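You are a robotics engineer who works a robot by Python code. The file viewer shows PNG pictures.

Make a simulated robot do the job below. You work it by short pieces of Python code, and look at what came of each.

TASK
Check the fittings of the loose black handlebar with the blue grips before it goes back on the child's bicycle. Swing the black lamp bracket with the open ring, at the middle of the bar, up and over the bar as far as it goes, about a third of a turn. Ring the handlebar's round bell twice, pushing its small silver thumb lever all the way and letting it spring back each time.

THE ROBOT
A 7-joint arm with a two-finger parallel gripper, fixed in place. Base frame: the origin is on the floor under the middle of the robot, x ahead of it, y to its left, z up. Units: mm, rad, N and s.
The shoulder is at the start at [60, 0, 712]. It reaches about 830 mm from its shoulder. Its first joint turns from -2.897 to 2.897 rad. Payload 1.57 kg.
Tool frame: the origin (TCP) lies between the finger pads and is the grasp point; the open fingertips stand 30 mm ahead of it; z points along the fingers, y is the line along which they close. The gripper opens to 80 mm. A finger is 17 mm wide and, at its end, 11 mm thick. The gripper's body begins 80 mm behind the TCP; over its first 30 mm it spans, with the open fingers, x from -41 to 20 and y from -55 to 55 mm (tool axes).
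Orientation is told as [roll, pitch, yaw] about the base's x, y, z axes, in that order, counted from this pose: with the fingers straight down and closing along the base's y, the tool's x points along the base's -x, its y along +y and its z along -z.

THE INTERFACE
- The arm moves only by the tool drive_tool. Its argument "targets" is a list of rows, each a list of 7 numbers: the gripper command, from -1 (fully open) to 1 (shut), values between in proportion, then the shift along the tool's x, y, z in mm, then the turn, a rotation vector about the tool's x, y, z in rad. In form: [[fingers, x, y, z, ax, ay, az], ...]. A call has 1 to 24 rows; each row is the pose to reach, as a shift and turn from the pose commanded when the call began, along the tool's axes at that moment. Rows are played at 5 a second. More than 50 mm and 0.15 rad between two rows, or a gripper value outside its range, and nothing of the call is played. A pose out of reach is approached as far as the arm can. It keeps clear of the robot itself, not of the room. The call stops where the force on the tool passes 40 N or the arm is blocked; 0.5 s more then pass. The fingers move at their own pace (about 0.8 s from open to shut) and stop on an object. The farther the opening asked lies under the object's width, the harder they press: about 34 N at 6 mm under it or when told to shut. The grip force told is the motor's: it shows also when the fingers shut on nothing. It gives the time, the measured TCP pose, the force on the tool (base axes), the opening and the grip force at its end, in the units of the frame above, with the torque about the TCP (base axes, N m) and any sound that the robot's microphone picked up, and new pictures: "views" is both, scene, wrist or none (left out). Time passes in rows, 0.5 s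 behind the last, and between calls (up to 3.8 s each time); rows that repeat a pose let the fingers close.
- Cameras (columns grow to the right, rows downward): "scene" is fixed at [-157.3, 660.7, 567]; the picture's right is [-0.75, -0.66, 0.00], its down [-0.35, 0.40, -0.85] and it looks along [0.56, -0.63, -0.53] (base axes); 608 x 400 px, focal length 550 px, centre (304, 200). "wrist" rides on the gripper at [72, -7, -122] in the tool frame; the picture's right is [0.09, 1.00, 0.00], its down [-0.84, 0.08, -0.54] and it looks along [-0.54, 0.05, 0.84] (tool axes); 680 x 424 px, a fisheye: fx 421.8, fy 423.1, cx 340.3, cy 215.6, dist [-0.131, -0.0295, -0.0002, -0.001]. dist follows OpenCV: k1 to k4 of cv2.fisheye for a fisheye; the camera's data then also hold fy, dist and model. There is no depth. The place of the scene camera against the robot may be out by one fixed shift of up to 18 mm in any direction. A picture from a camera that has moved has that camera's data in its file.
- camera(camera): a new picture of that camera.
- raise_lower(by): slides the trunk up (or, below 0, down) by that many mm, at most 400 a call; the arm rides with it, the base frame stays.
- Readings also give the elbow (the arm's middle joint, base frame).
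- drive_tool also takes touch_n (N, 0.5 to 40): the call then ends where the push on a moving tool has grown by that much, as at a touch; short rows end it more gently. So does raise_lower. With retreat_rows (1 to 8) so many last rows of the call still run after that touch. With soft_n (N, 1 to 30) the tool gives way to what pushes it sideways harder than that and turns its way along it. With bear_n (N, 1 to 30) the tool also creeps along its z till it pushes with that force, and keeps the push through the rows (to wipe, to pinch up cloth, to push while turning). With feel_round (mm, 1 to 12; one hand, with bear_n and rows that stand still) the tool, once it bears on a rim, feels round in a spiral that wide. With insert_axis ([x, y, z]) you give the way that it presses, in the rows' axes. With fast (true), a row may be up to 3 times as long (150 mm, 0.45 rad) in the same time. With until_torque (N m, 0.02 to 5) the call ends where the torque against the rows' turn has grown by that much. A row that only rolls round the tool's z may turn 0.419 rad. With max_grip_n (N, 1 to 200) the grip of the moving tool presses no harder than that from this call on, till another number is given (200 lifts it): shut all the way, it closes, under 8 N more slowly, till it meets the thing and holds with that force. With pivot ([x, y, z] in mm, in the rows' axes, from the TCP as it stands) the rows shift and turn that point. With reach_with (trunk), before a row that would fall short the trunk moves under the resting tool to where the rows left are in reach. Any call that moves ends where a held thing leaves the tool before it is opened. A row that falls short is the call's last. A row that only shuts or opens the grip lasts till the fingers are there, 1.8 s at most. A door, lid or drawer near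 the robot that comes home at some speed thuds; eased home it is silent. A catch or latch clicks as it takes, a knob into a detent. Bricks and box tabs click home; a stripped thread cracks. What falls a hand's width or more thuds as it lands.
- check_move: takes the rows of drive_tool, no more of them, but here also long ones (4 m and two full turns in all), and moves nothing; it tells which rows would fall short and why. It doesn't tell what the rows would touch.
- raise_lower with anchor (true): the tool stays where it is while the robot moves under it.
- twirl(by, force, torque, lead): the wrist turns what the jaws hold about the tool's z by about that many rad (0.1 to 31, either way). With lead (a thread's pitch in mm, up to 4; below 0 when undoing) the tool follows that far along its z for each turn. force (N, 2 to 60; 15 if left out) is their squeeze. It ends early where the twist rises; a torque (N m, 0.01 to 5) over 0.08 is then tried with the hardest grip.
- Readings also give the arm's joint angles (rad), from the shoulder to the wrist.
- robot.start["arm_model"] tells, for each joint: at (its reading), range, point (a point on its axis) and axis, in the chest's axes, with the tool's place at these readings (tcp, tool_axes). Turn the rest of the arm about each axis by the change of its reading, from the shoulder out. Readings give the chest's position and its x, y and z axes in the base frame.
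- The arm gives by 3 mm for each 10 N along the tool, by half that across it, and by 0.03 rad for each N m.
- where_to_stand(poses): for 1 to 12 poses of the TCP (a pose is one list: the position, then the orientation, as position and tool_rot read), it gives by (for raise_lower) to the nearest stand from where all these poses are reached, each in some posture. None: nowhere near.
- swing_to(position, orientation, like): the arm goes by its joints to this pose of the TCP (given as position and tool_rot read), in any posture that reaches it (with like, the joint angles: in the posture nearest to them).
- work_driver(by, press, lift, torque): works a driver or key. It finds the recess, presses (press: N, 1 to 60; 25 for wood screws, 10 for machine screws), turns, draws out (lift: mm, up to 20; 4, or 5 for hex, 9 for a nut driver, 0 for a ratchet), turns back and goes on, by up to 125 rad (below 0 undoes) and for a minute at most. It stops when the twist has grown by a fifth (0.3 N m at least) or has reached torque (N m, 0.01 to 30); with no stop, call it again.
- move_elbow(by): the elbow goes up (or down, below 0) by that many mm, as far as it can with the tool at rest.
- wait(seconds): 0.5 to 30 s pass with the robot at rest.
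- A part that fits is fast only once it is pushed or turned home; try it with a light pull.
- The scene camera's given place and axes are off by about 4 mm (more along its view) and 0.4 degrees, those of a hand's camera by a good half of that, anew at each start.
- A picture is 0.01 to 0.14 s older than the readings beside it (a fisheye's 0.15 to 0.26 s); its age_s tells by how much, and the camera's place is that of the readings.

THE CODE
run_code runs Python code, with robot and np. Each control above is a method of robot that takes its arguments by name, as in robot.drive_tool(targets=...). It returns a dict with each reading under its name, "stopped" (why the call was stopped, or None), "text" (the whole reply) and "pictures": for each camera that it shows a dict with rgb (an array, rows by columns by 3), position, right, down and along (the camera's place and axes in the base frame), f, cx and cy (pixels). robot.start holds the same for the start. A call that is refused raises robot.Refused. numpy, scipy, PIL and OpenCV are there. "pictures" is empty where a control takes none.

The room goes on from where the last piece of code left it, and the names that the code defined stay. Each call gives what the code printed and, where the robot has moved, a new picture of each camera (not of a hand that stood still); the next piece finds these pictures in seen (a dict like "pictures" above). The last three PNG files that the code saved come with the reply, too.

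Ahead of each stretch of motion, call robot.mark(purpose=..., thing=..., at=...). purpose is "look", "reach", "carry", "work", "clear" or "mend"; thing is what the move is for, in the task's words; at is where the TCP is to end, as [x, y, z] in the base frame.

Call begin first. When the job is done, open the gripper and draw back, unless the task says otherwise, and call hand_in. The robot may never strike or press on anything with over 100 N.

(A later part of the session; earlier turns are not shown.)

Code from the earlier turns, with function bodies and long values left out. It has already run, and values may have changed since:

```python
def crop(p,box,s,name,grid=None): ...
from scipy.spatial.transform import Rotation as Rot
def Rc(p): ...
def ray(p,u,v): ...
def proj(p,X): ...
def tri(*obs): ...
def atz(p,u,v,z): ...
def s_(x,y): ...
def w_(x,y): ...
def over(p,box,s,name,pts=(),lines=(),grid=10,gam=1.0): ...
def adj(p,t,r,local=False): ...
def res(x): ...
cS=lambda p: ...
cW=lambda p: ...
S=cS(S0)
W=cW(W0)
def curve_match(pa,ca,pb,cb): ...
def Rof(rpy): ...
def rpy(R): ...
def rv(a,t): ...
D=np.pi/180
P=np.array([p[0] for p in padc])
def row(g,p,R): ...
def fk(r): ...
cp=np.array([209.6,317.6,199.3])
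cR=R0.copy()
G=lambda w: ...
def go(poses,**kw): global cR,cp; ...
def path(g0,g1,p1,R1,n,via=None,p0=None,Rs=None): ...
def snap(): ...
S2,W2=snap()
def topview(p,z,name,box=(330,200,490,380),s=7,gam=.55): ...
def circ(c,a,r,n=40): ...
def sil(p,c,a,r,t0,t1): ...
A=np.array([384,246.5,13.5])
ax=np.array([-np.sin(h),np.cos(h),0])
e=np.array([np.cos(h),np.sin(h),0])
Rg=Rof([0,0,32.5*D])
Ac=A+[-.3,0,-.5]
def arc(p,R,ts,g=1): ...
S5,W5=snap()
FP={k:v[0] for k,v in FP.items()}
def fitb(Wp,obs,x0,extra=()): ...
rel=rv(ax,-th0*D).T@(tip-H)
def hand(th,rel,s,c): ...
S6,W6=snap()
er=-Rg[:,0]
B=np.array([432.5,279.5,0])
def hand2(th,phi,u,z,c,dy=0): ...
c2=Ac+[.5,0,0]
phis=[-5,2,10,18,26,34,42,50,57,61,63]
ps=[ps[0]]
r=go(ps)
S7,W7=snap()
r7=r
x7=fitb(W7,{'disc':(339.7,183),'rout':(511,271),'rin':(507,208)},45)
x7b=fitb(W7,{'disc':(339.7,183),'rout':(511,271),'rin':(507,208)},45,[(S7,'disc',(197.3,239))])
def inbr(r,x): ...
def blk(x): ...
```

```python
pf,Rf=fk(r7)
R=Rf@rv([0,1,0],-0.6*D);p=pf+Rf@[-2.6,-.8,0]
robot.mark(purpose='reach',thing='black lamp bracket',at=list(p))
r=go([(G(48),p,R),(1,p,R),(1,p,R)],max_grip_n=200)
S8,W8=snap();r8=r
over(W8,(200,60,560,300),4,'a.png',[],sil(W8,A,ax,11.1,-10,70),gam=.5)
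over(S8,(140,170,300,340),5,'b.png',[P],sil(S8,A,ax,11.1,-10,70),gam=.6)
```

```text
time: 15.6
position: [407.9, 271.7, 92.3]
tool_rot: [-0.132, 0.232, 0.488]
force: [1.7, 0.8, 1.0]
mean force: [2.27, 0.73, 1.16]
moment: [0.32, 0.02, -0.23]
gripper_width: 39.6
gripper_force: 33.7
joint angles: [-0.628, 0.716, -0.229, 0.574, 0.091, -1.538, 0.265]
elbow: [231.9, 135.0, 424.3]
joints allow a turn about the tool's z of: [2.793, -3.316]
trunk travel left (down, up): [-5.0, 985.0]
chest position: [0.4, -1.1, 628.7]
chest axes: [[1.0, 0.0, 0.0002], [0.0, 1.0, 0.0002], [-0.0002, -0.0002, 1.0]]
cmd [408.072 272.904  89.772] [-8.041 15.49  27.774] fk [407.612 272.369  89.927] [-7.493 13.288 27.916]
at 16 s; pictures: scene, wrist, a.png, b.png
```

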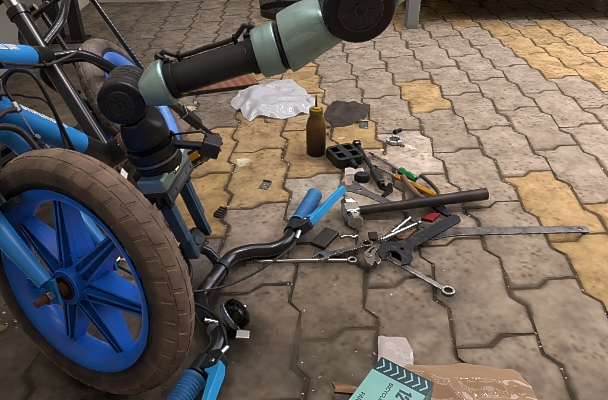

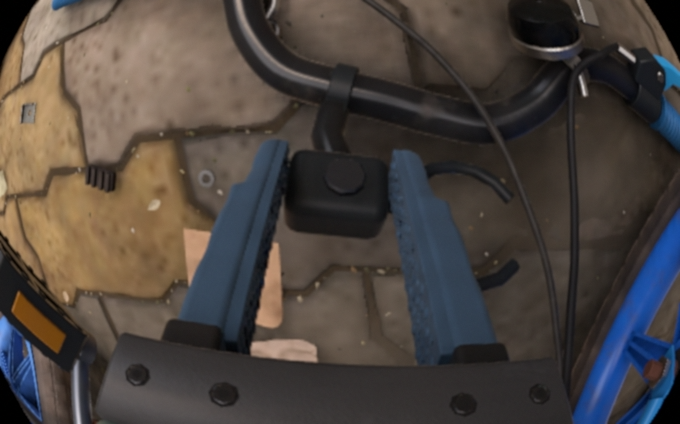

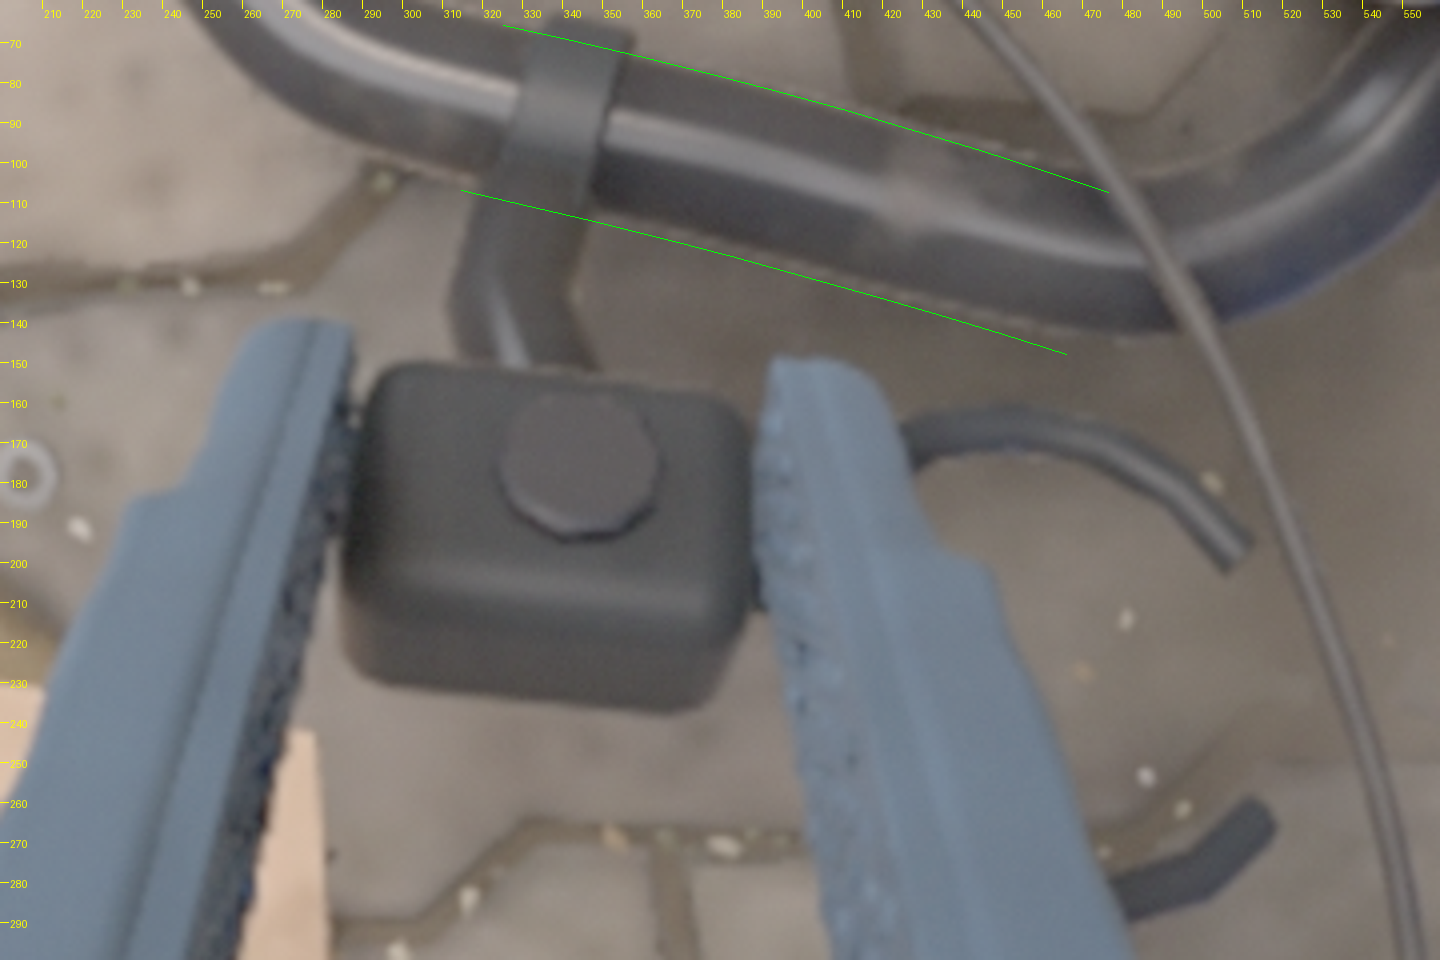

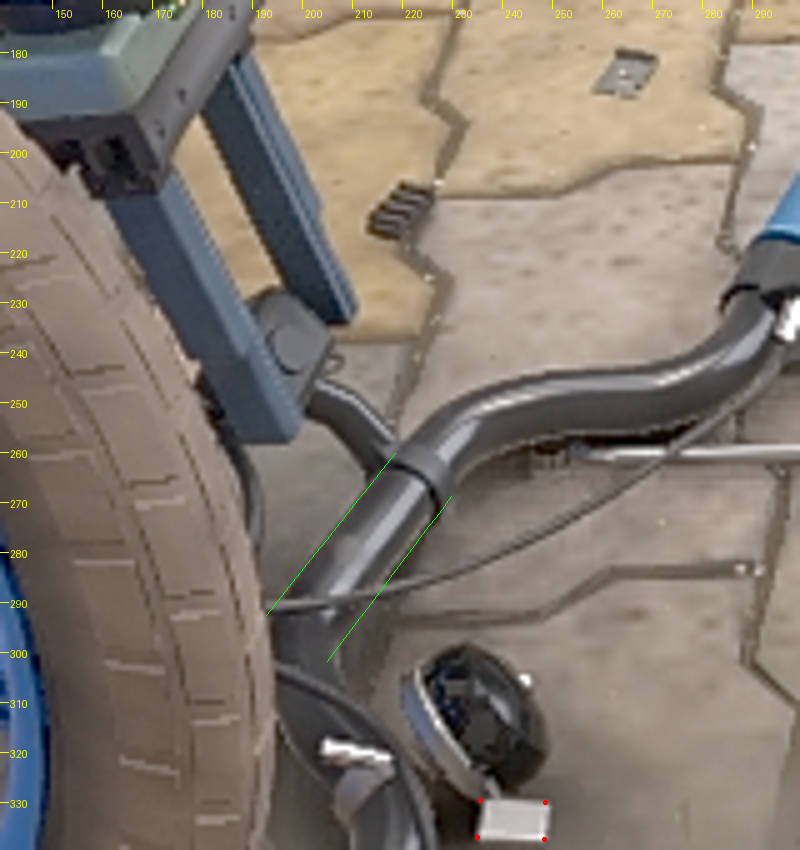

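```python
cp,cR=fk(r8)
def camcube(Wp,a=14,b=14,d0=0,d1=-28):
    o=Wp['position'];R=Rc(Wp);L=[]
    for d in(d0,d1): L.append(np.array([o+R@[x*a,y*b,d] for x,y in((-1,-1),(1,-1),(1,1),(-1,1),(-1,-1))]))
    for i in range(4):L.append(np.array([L[0][i],L[1][i]]))
    return L
over(S,(280,15,370,95),8,'a.png',[W['position']],camcube(W))
over(S6,(280,210,350,280),9,'b.png',[W6['position']],camcube(W6))
A2=Ac+[-.5,-.2,.5];h=22.5*D;ax2=np.array([-np.sin(h),np.cos(h),0])
pts=np.vstack(camcube(W8));out=[]
for th in(105,110,115,120,123,126):
    q=(pts-A2)@rv(ax2,-(th-45)*D).T+A2;print(th,q[q[:,2].argmin()]);out.append(q*[1,1,0])
over(S,(250,200,480,380),5,'c.png',out)
```

```text
105 [195.065 202.335  93.202]
110 [189.318 199.954  76.283]
115 [184.955 198.147  58.887]
120 [155.928 187.004  38.836]
123 [154.997 186.618  26.625]
126 [154.658 186.478  14.378]
at 16 s; pictures: a.png, b.png, c.png
```

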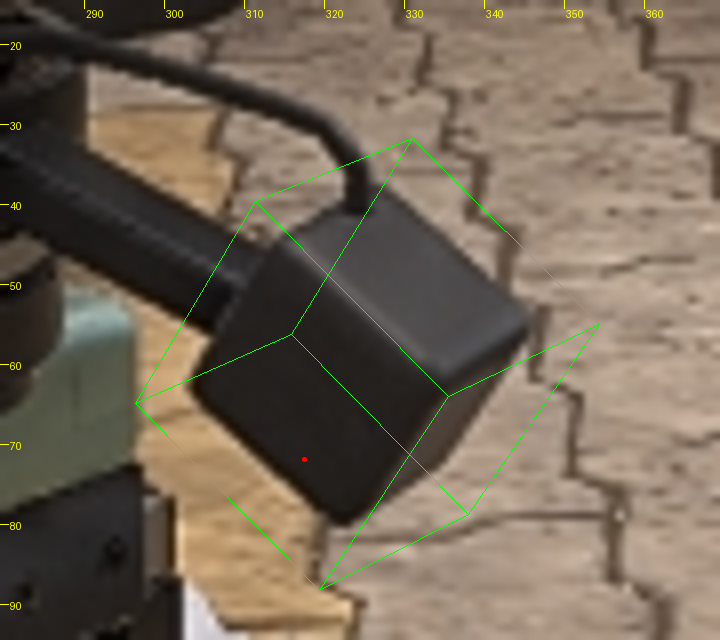

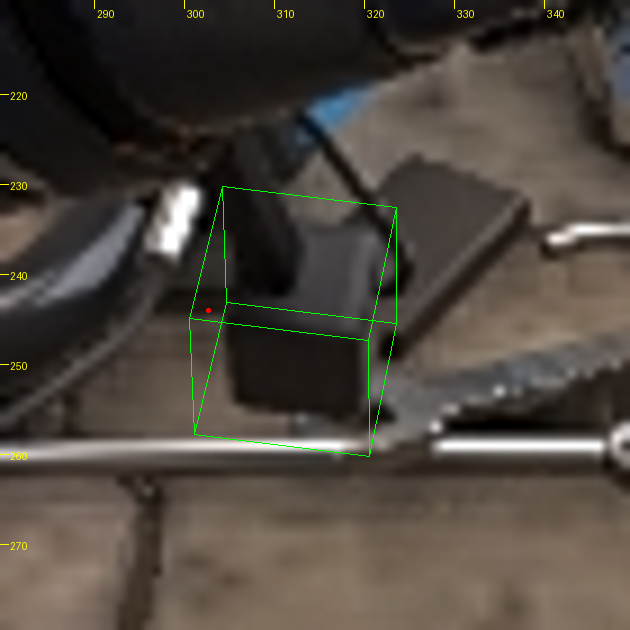

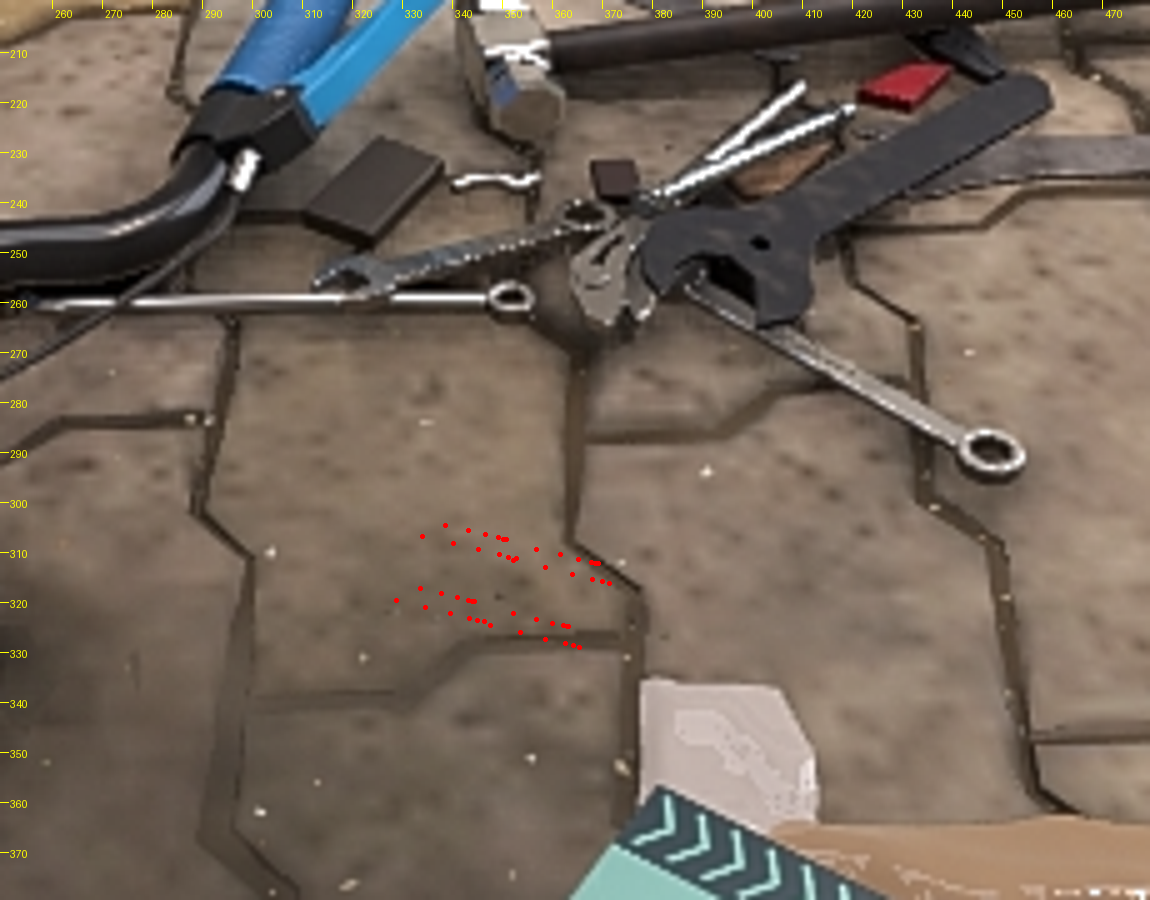

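```python
p_b,R_b=cp.copy(),cR.copy()
def arc2(ths,dz=0): return [(1,A2+[0,0,dz*min(1,(t-45)/20)]+rv(ax2,-(t-45)*D)@(p_b-A2),rv(ax2,-(t-45)*D)@R_b) for t in ths]
print(robot.check_move(targets=[row(*q) for q in arc2(range(50,128,5))])['text'])
ps=arc2([48,52,57,62,67,72,77,82,87,92,97,102,106,110],-.5)
robot.mark(purpose='work',thing='black lamp bracket',at=list(arc2([120])[0][1]))
r=go(ps,touch_n=12);r9=r
S9,W9=snap()
def hm(r):
    f=np.array(r.get('mean force',r['force']));m=np.array(r['moment'])+np.cross((fk(r)[0]-A2)/1000,f);print('F e,ax,z',f@e,f@ax,f[2],'M hinge',m@ax2)
hm(r8);hm(r)
over(W9,(200,20,600,300),4,'a.png',[],sil(W9,A,ax,11.1,-10,70),gam=.5)
over(S9,(150,190,340,400),5,'b.png',[P],sil(S9,A,ax,11.1,-10,70),gam=.6)
```

```text
every row is in reach
time: 19.8
position: [327.2, 239.0, 78.6]
tool_rot: [-0.287, -0.906, 0.561]
force: [2.1, 4.6, 3.8]
moment: [-0.09, -0.4, -0.21]
gripper_width: 39.3
gripper_force: 33.6
joint angles: [-0.579, -0.314, -0.377, 1.541, -1.098, -0.747, 1.134]
elbow: [1.4, -25.6, 337.2]
joints allow a turn about the tool's z of: [5.76, -4.189]
trunk travel left (down, up): [-5.0, 985.0]
chest position: [0.4, -1.1, 628.7]
chest axes: [[1.0, 0.0, 0.0003], [0.0, 1.0, 0.0003], [-0.0003, -0.0003, 1.0]]
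cmd [326.266 238.674  74.782] [-15.365 -51.35   30.958] fk [327.271 239.999  78.351] [-16.435 -51.903  32.189]
F e,ax,z 2.3795937748279328 -0.152752960037277 1.16 M hinge 0.039918387022912685
F e,ax,z 3.639782535694019 3.5102682365962883 3.8 M hinge 0.11038666808827946
at 20 s; pictures: scene, wrist, a.png, b.png
```

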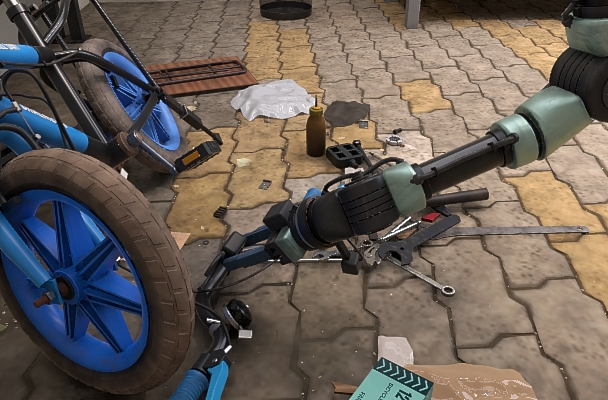

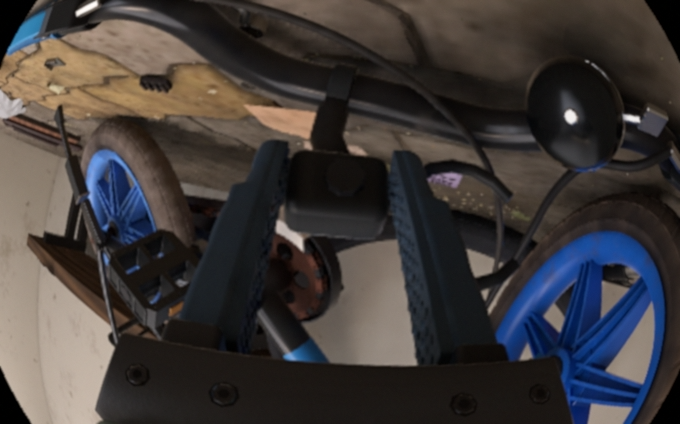

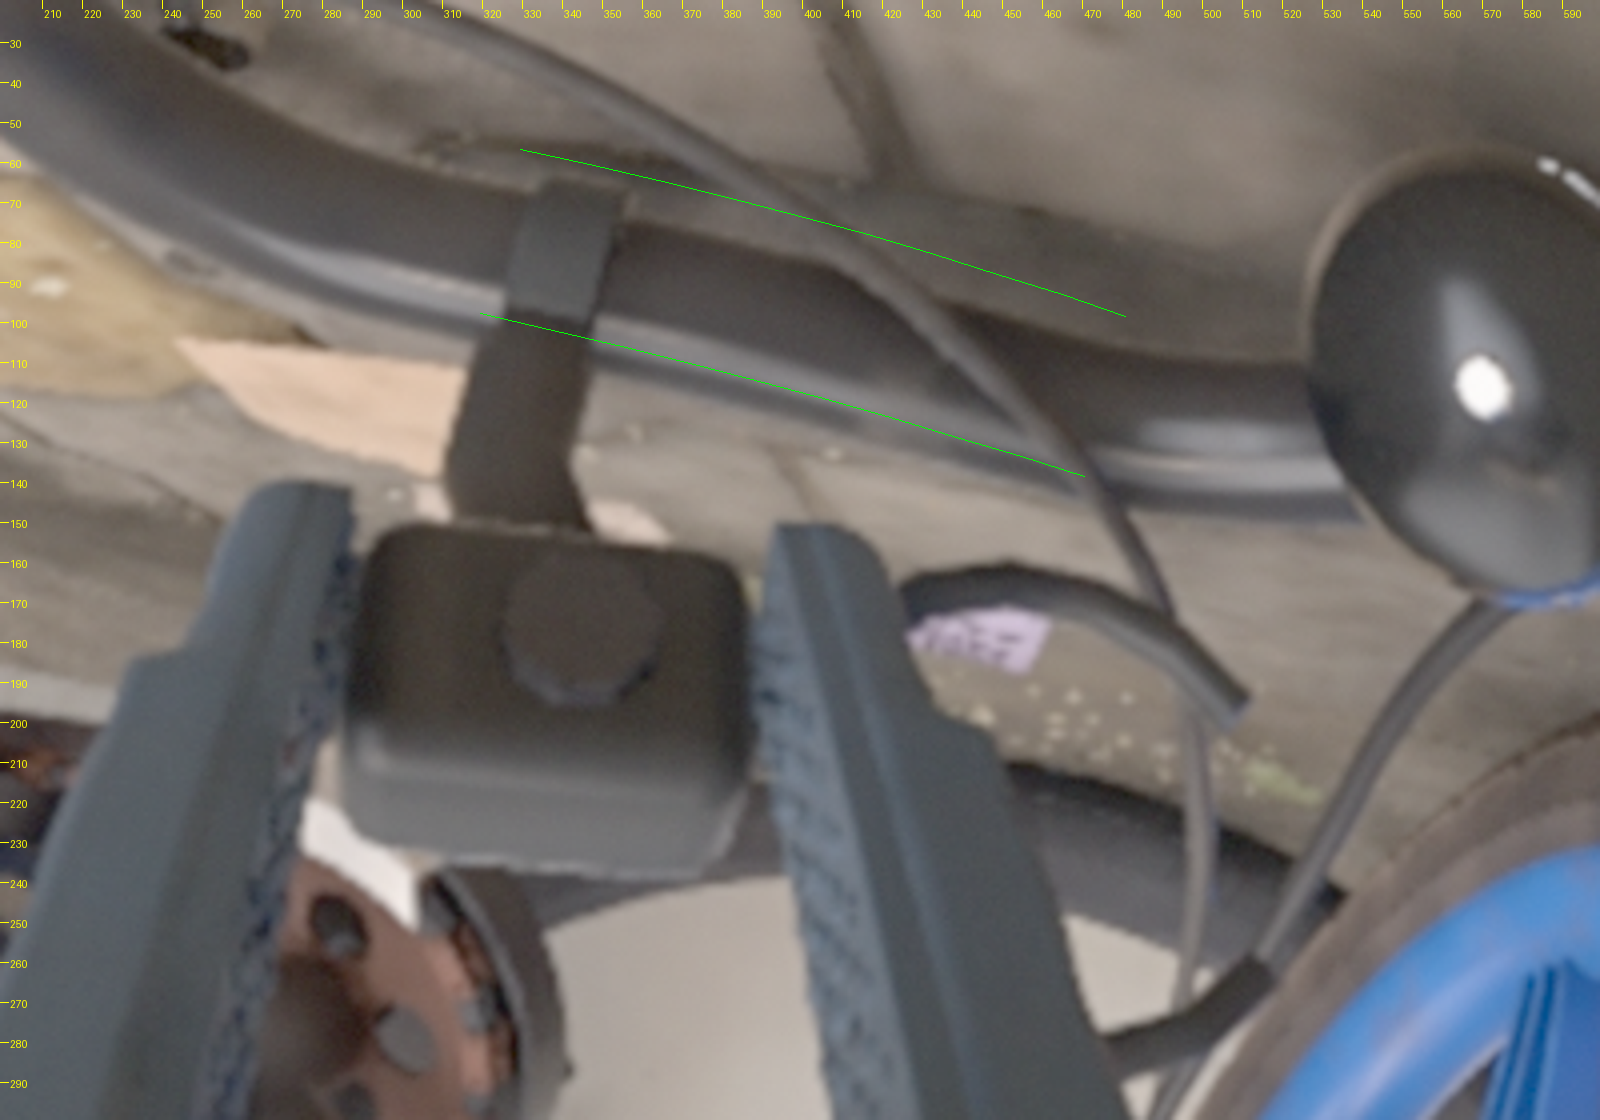

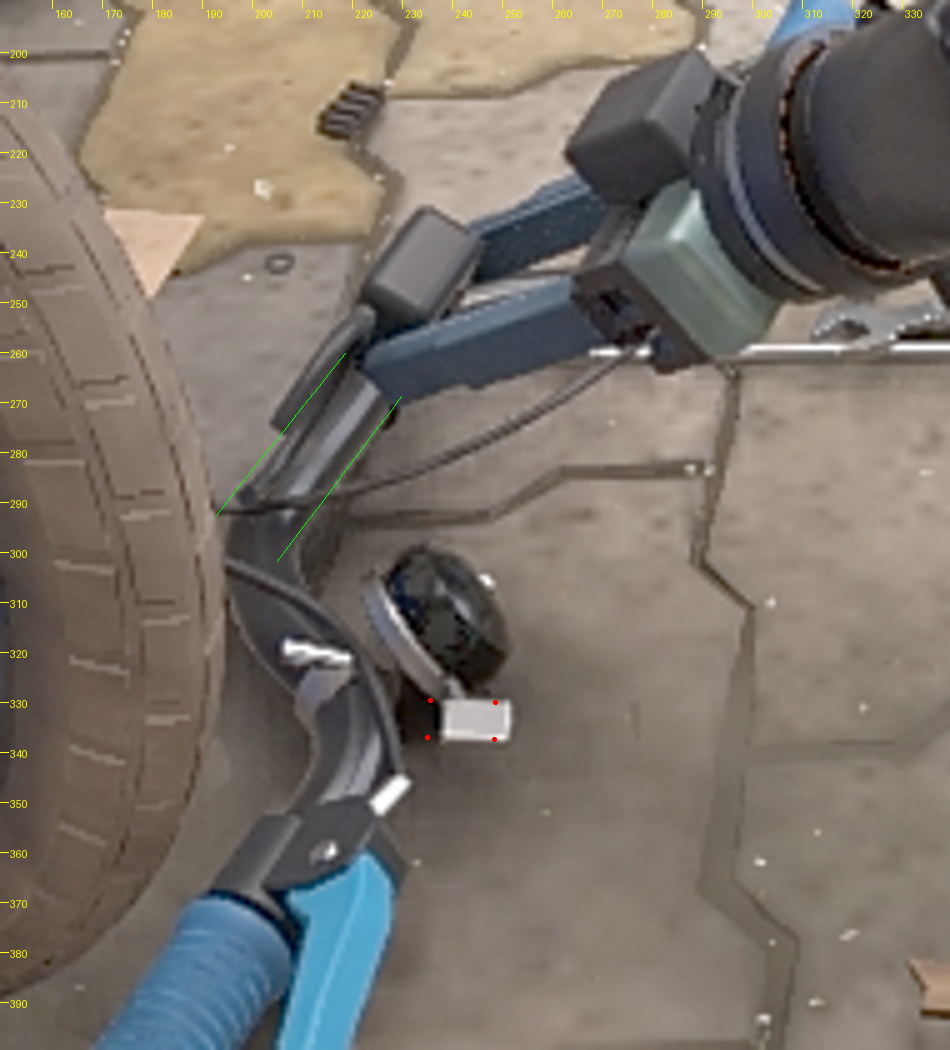

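```python
ps=[(g,p+ax*min(1.,(i+1)*.3),R) for i,(g,p,R) in enumerate(arc2([112,114,116,118,120,121.5,123,124],-.5))]
robot.mark(purpose='work',thing='black lamp bracket',at=list(ps[-1][1]))
r=go(ps,touch_n=5);r10=r
hm(r)
S10,W10=snap()
print('cam low',np.vstack(camcube(W10,11,11,-2,-26))[:,2].min())
over(W10,(200,20,600,300),4,'a.png',[],sil(W10,A,ax,11.1,-10,70),gam=.5)
over(S10,(150,190,400,400),5,'b.png',[P],sil(S10,A,ax,11.1,-10,70),gam=.6)
```

```text
time: 21.6
position: [319.6, 237.1, 70.3]
tool_rot: [-0.338, -1.056, 0.601]
force: [-0.5, 2.3, 0.5]
moment: [0.07, 0.06, -0.04]
gripper_width: 39.3
gripper_force: 33.7
joint angles: [-0.62, -0.318, -0.38, 1.401, -1.477, -0.724, 1.55]
elbow: [-1.7, -32.9, 334.3]
joints allow a turn about the tool's z of: [1.396, -4.538]
trunk travel left (down, up): [-5.0, 985.0]
chest position: [0.5, -1.0, 628.6]
chest axes: [[1.0, 0.0, 0.0], [0.0, 1.0, 0.0001], [0.0, -0.0001, 1.0]]
stopped in row 6: the force on the tool changed by as much as was asked; the commanded pose now lies on the row's line, as far along as the tool got
cmd [318.426 236.064  69.023] [-19.515 -60.35   34.932] fk [318.426 236.064  69.023] [-19.515 -60.35   34.932]
F e,ax,z 0.37774403747487145 2.323211019720805 0.5 M hinge 0.08374690839334534
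cam low 50.40522298591094
at 22 s; pictures: scene, wrist, a.png, b.png
```

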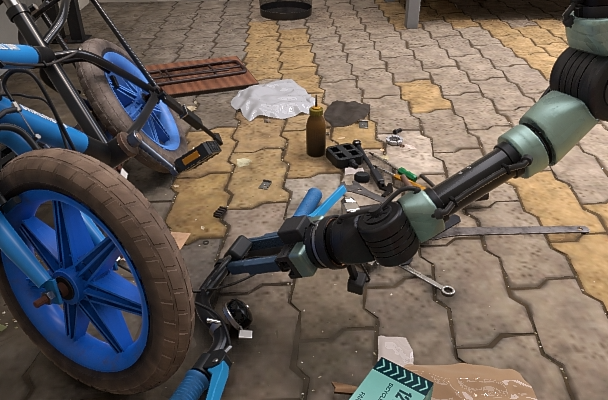

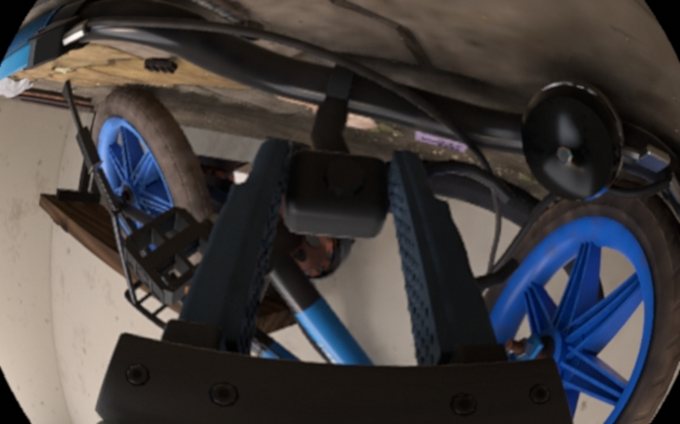

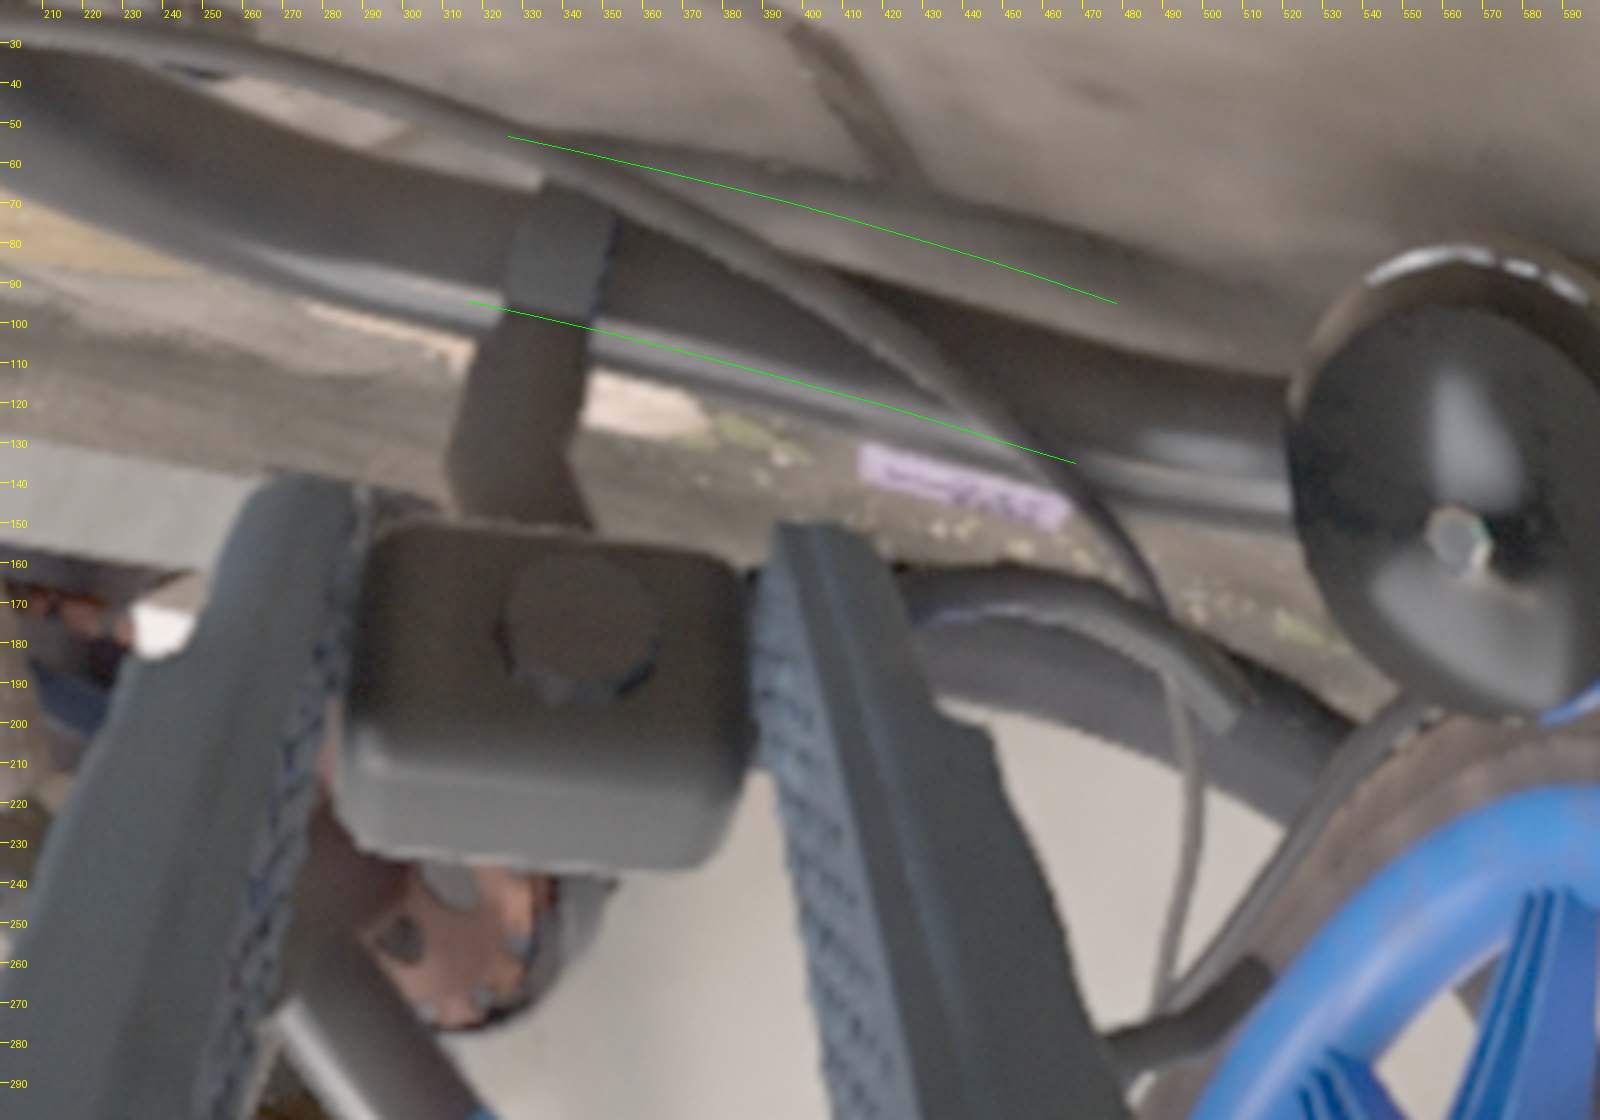

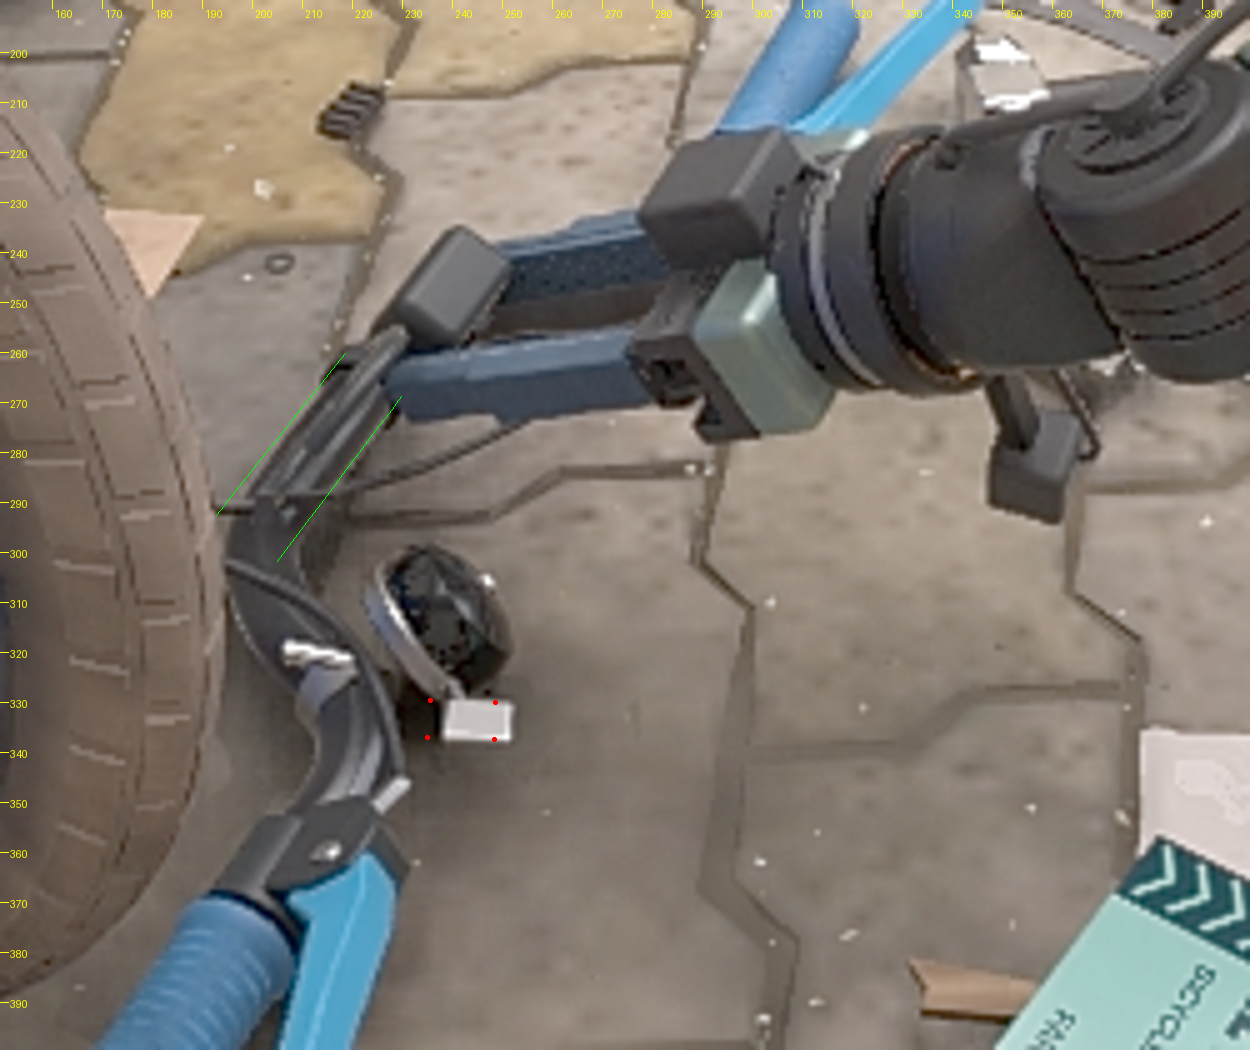

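```python
ang=lambda r:45-Rot.from_matrix(fk(r)[1]@R_b.T).as_rotvec()@ax2/D
print(ang(r9),ang(r10))
A3=cp+cR@R_b.T@(A2-p_b);print(A3-A2)
ps=[(1,A3+[0,0,-.25*t]+rv(ax2,-t*D)@(cp-A3),rv(ax2,-t*D)@cR) for t in(1.3,2.6,4,4)]
robot.mark(purpose='work',thing='black lamp bracket',at=list(ps[-1][1]))
r=go(ps);r11=r
hm(r);print(ang(r))
S11,W11=snap()
print('cam low',np.vstack(camcube(W11,11,11,-2,-26))[:,2].min())
over(W11,(200,20,600,300),4,'a.png',[],sil(W11,A,ax,11.1,-10,70),gam=.5)
over(S11,(150,190,400,400),5,'b.png',[P],sil(S11,A,ax,11.1,-10,70),gam=.6)
```

```text
110.64983555957053 119.26749682383827
[0.836 0.872 3.672]
time: 22.7
position: [318.1, 234.5, 69.2]
tool_rot: [-0.372, -1.137, 0.642]
force: [-0.7, -0.8, 12.6]
moment: [0.02, 0.14, 0.15]
gripper_width: 39.3
gripper_force: 33.7
joint angles: [-0.665, -0.302, -0.368, 1.321, -1.651, -0.759, 1.759]
elbow: [2.9, -30.3, 336.1]
joints allow a turn about the tool's z of: [1.222, -4.712]
trunk travel left (down, up): [-5.0, 985.0]
chest position: [0.3, -1.2, 628.7]
chest axes: [[1.0, 0.0, 0.0006], [0.0, 1.0, 0.0005], [-0.0006, -0.0005, 1.0]]
cmd [315.23  234.741  63.372] [-21.496 -64.243  36.687] fk [316.821 235.434  68.069] [-21.28  -65.08   36.781]
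F e,ax,z -0.944493278966855 -0.4877831956786116 12.6 M hinge 0.8947913986369428
124.05889631181515
cam low 34.61978375625643
at 23 s; pictures: scene, wrist, a.png, b.png
```

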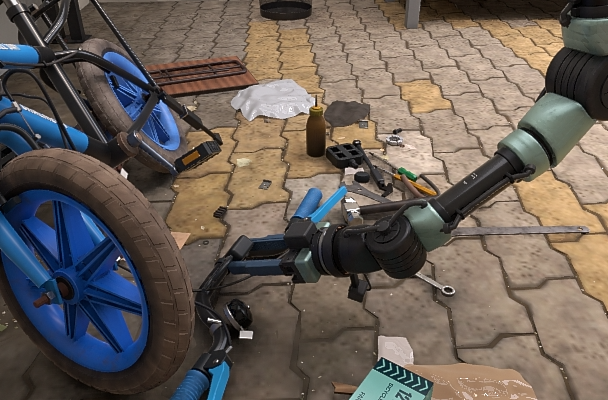

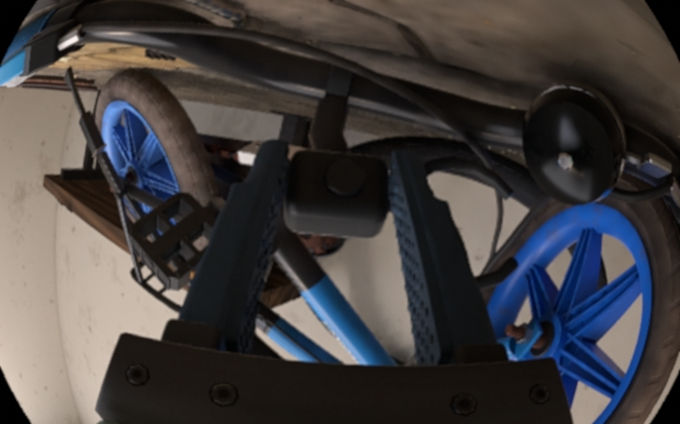

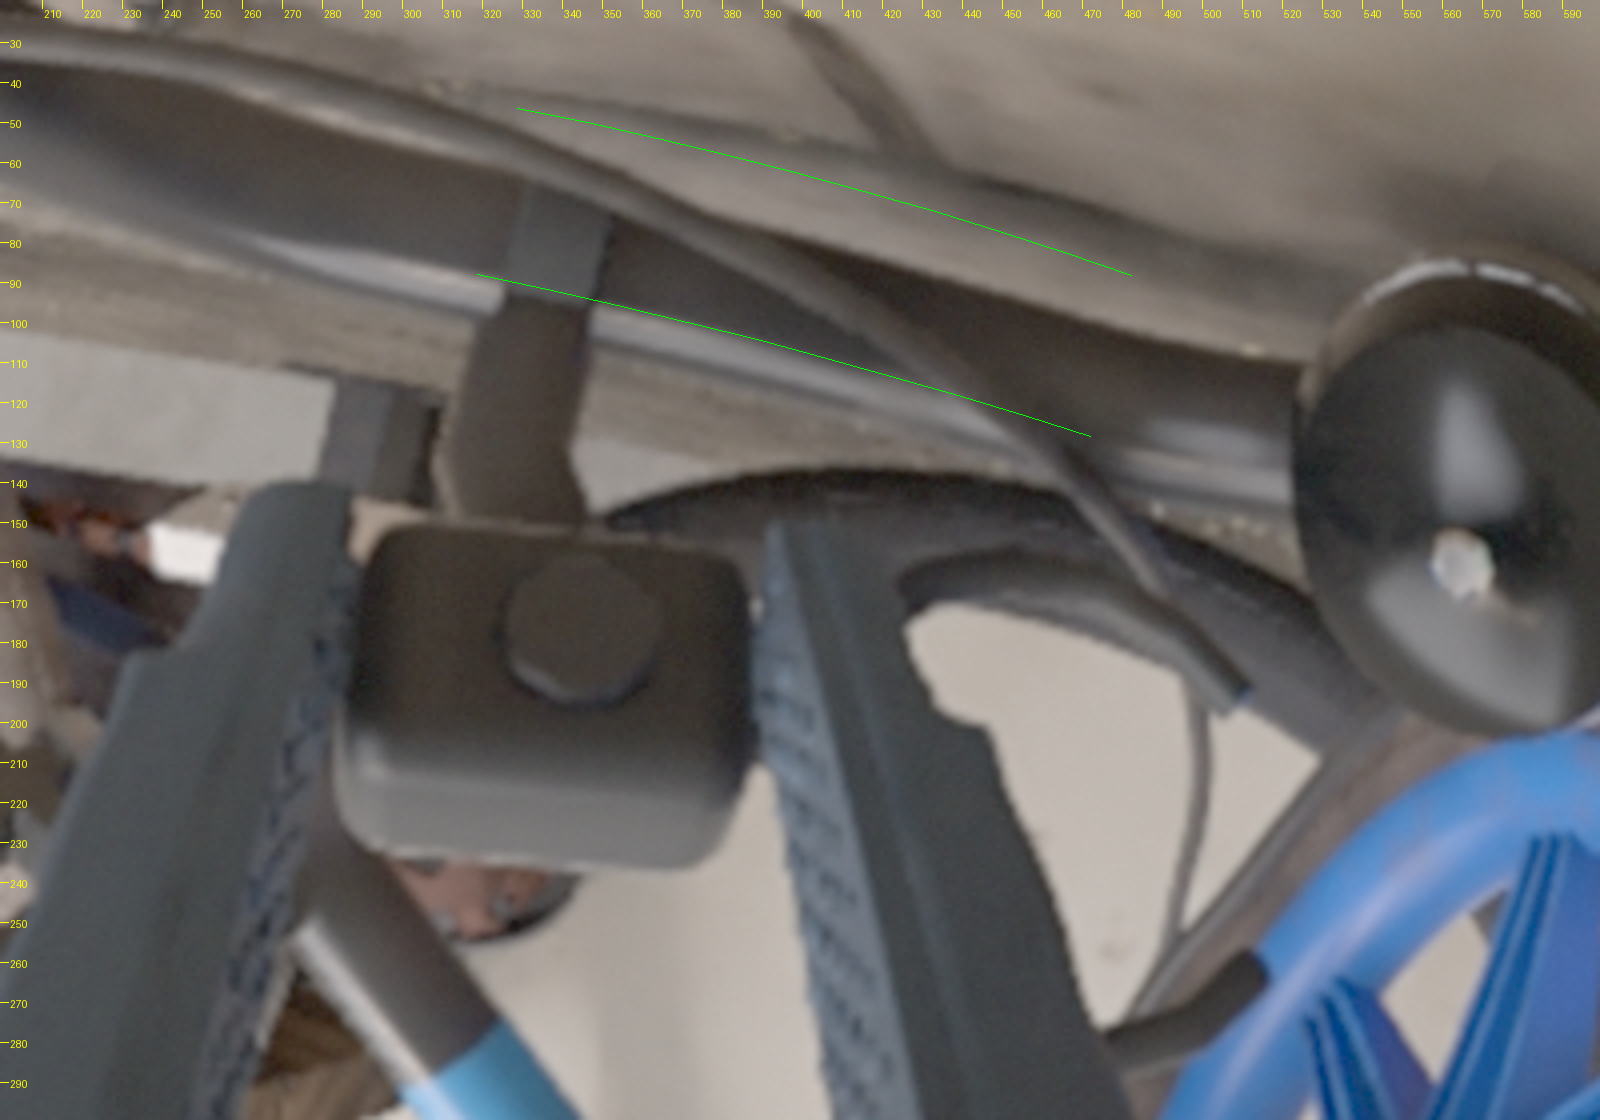

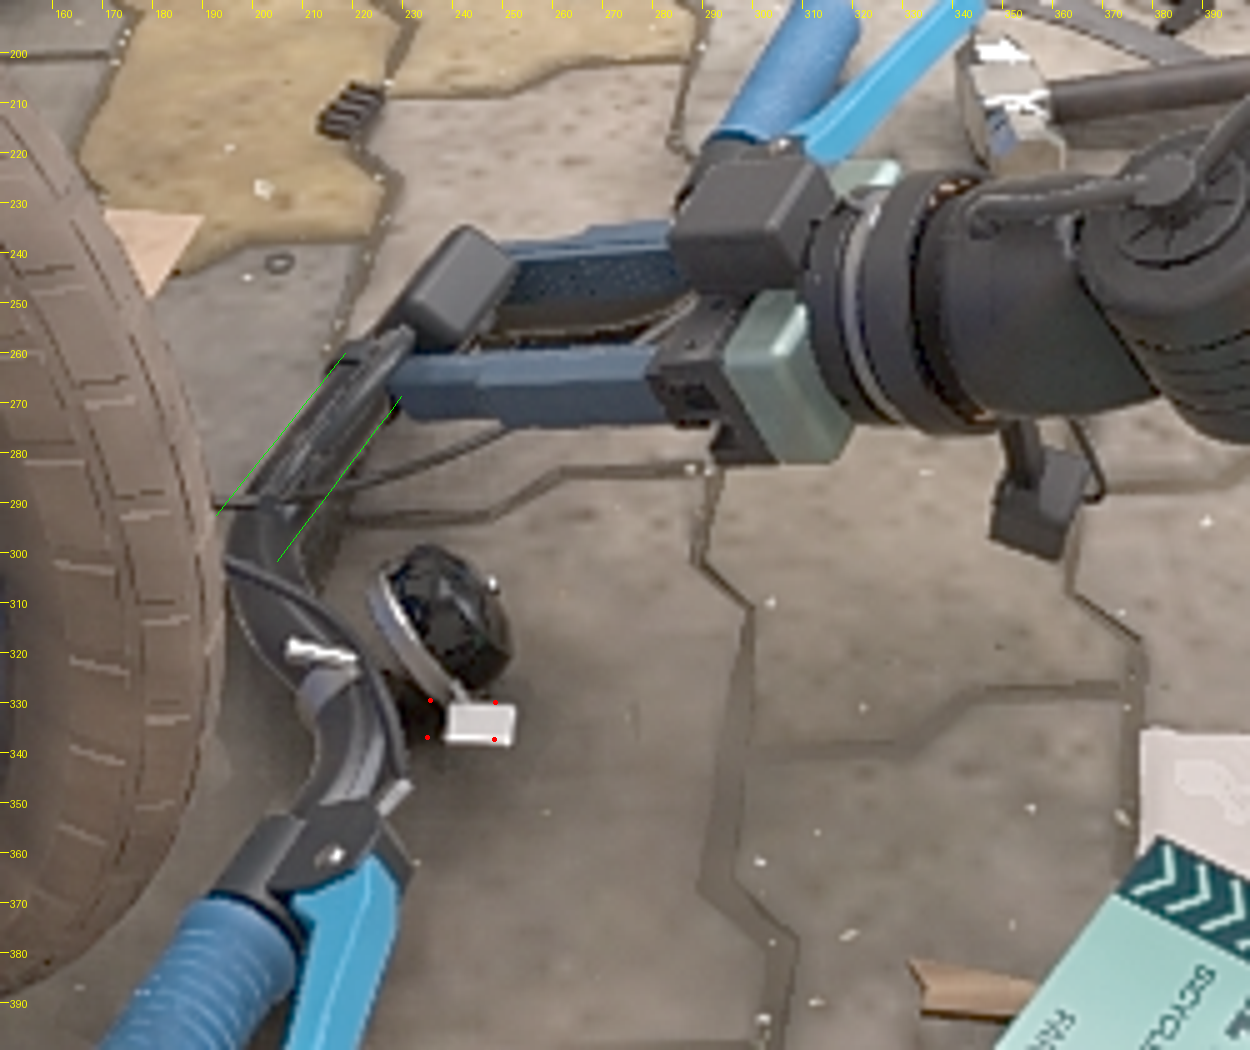

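```python
over(W7,(480,0,680,130),7,'a.png',[P],gam=.6)
over(W9,(510,40,680,190),7,'b.png',[P],gam=.6)
over(W10,(510,70,680,220),7,'c.png',[P],gam=.6)
```

```text
at 23 s; pictures: a.png, b.png, c.png
```

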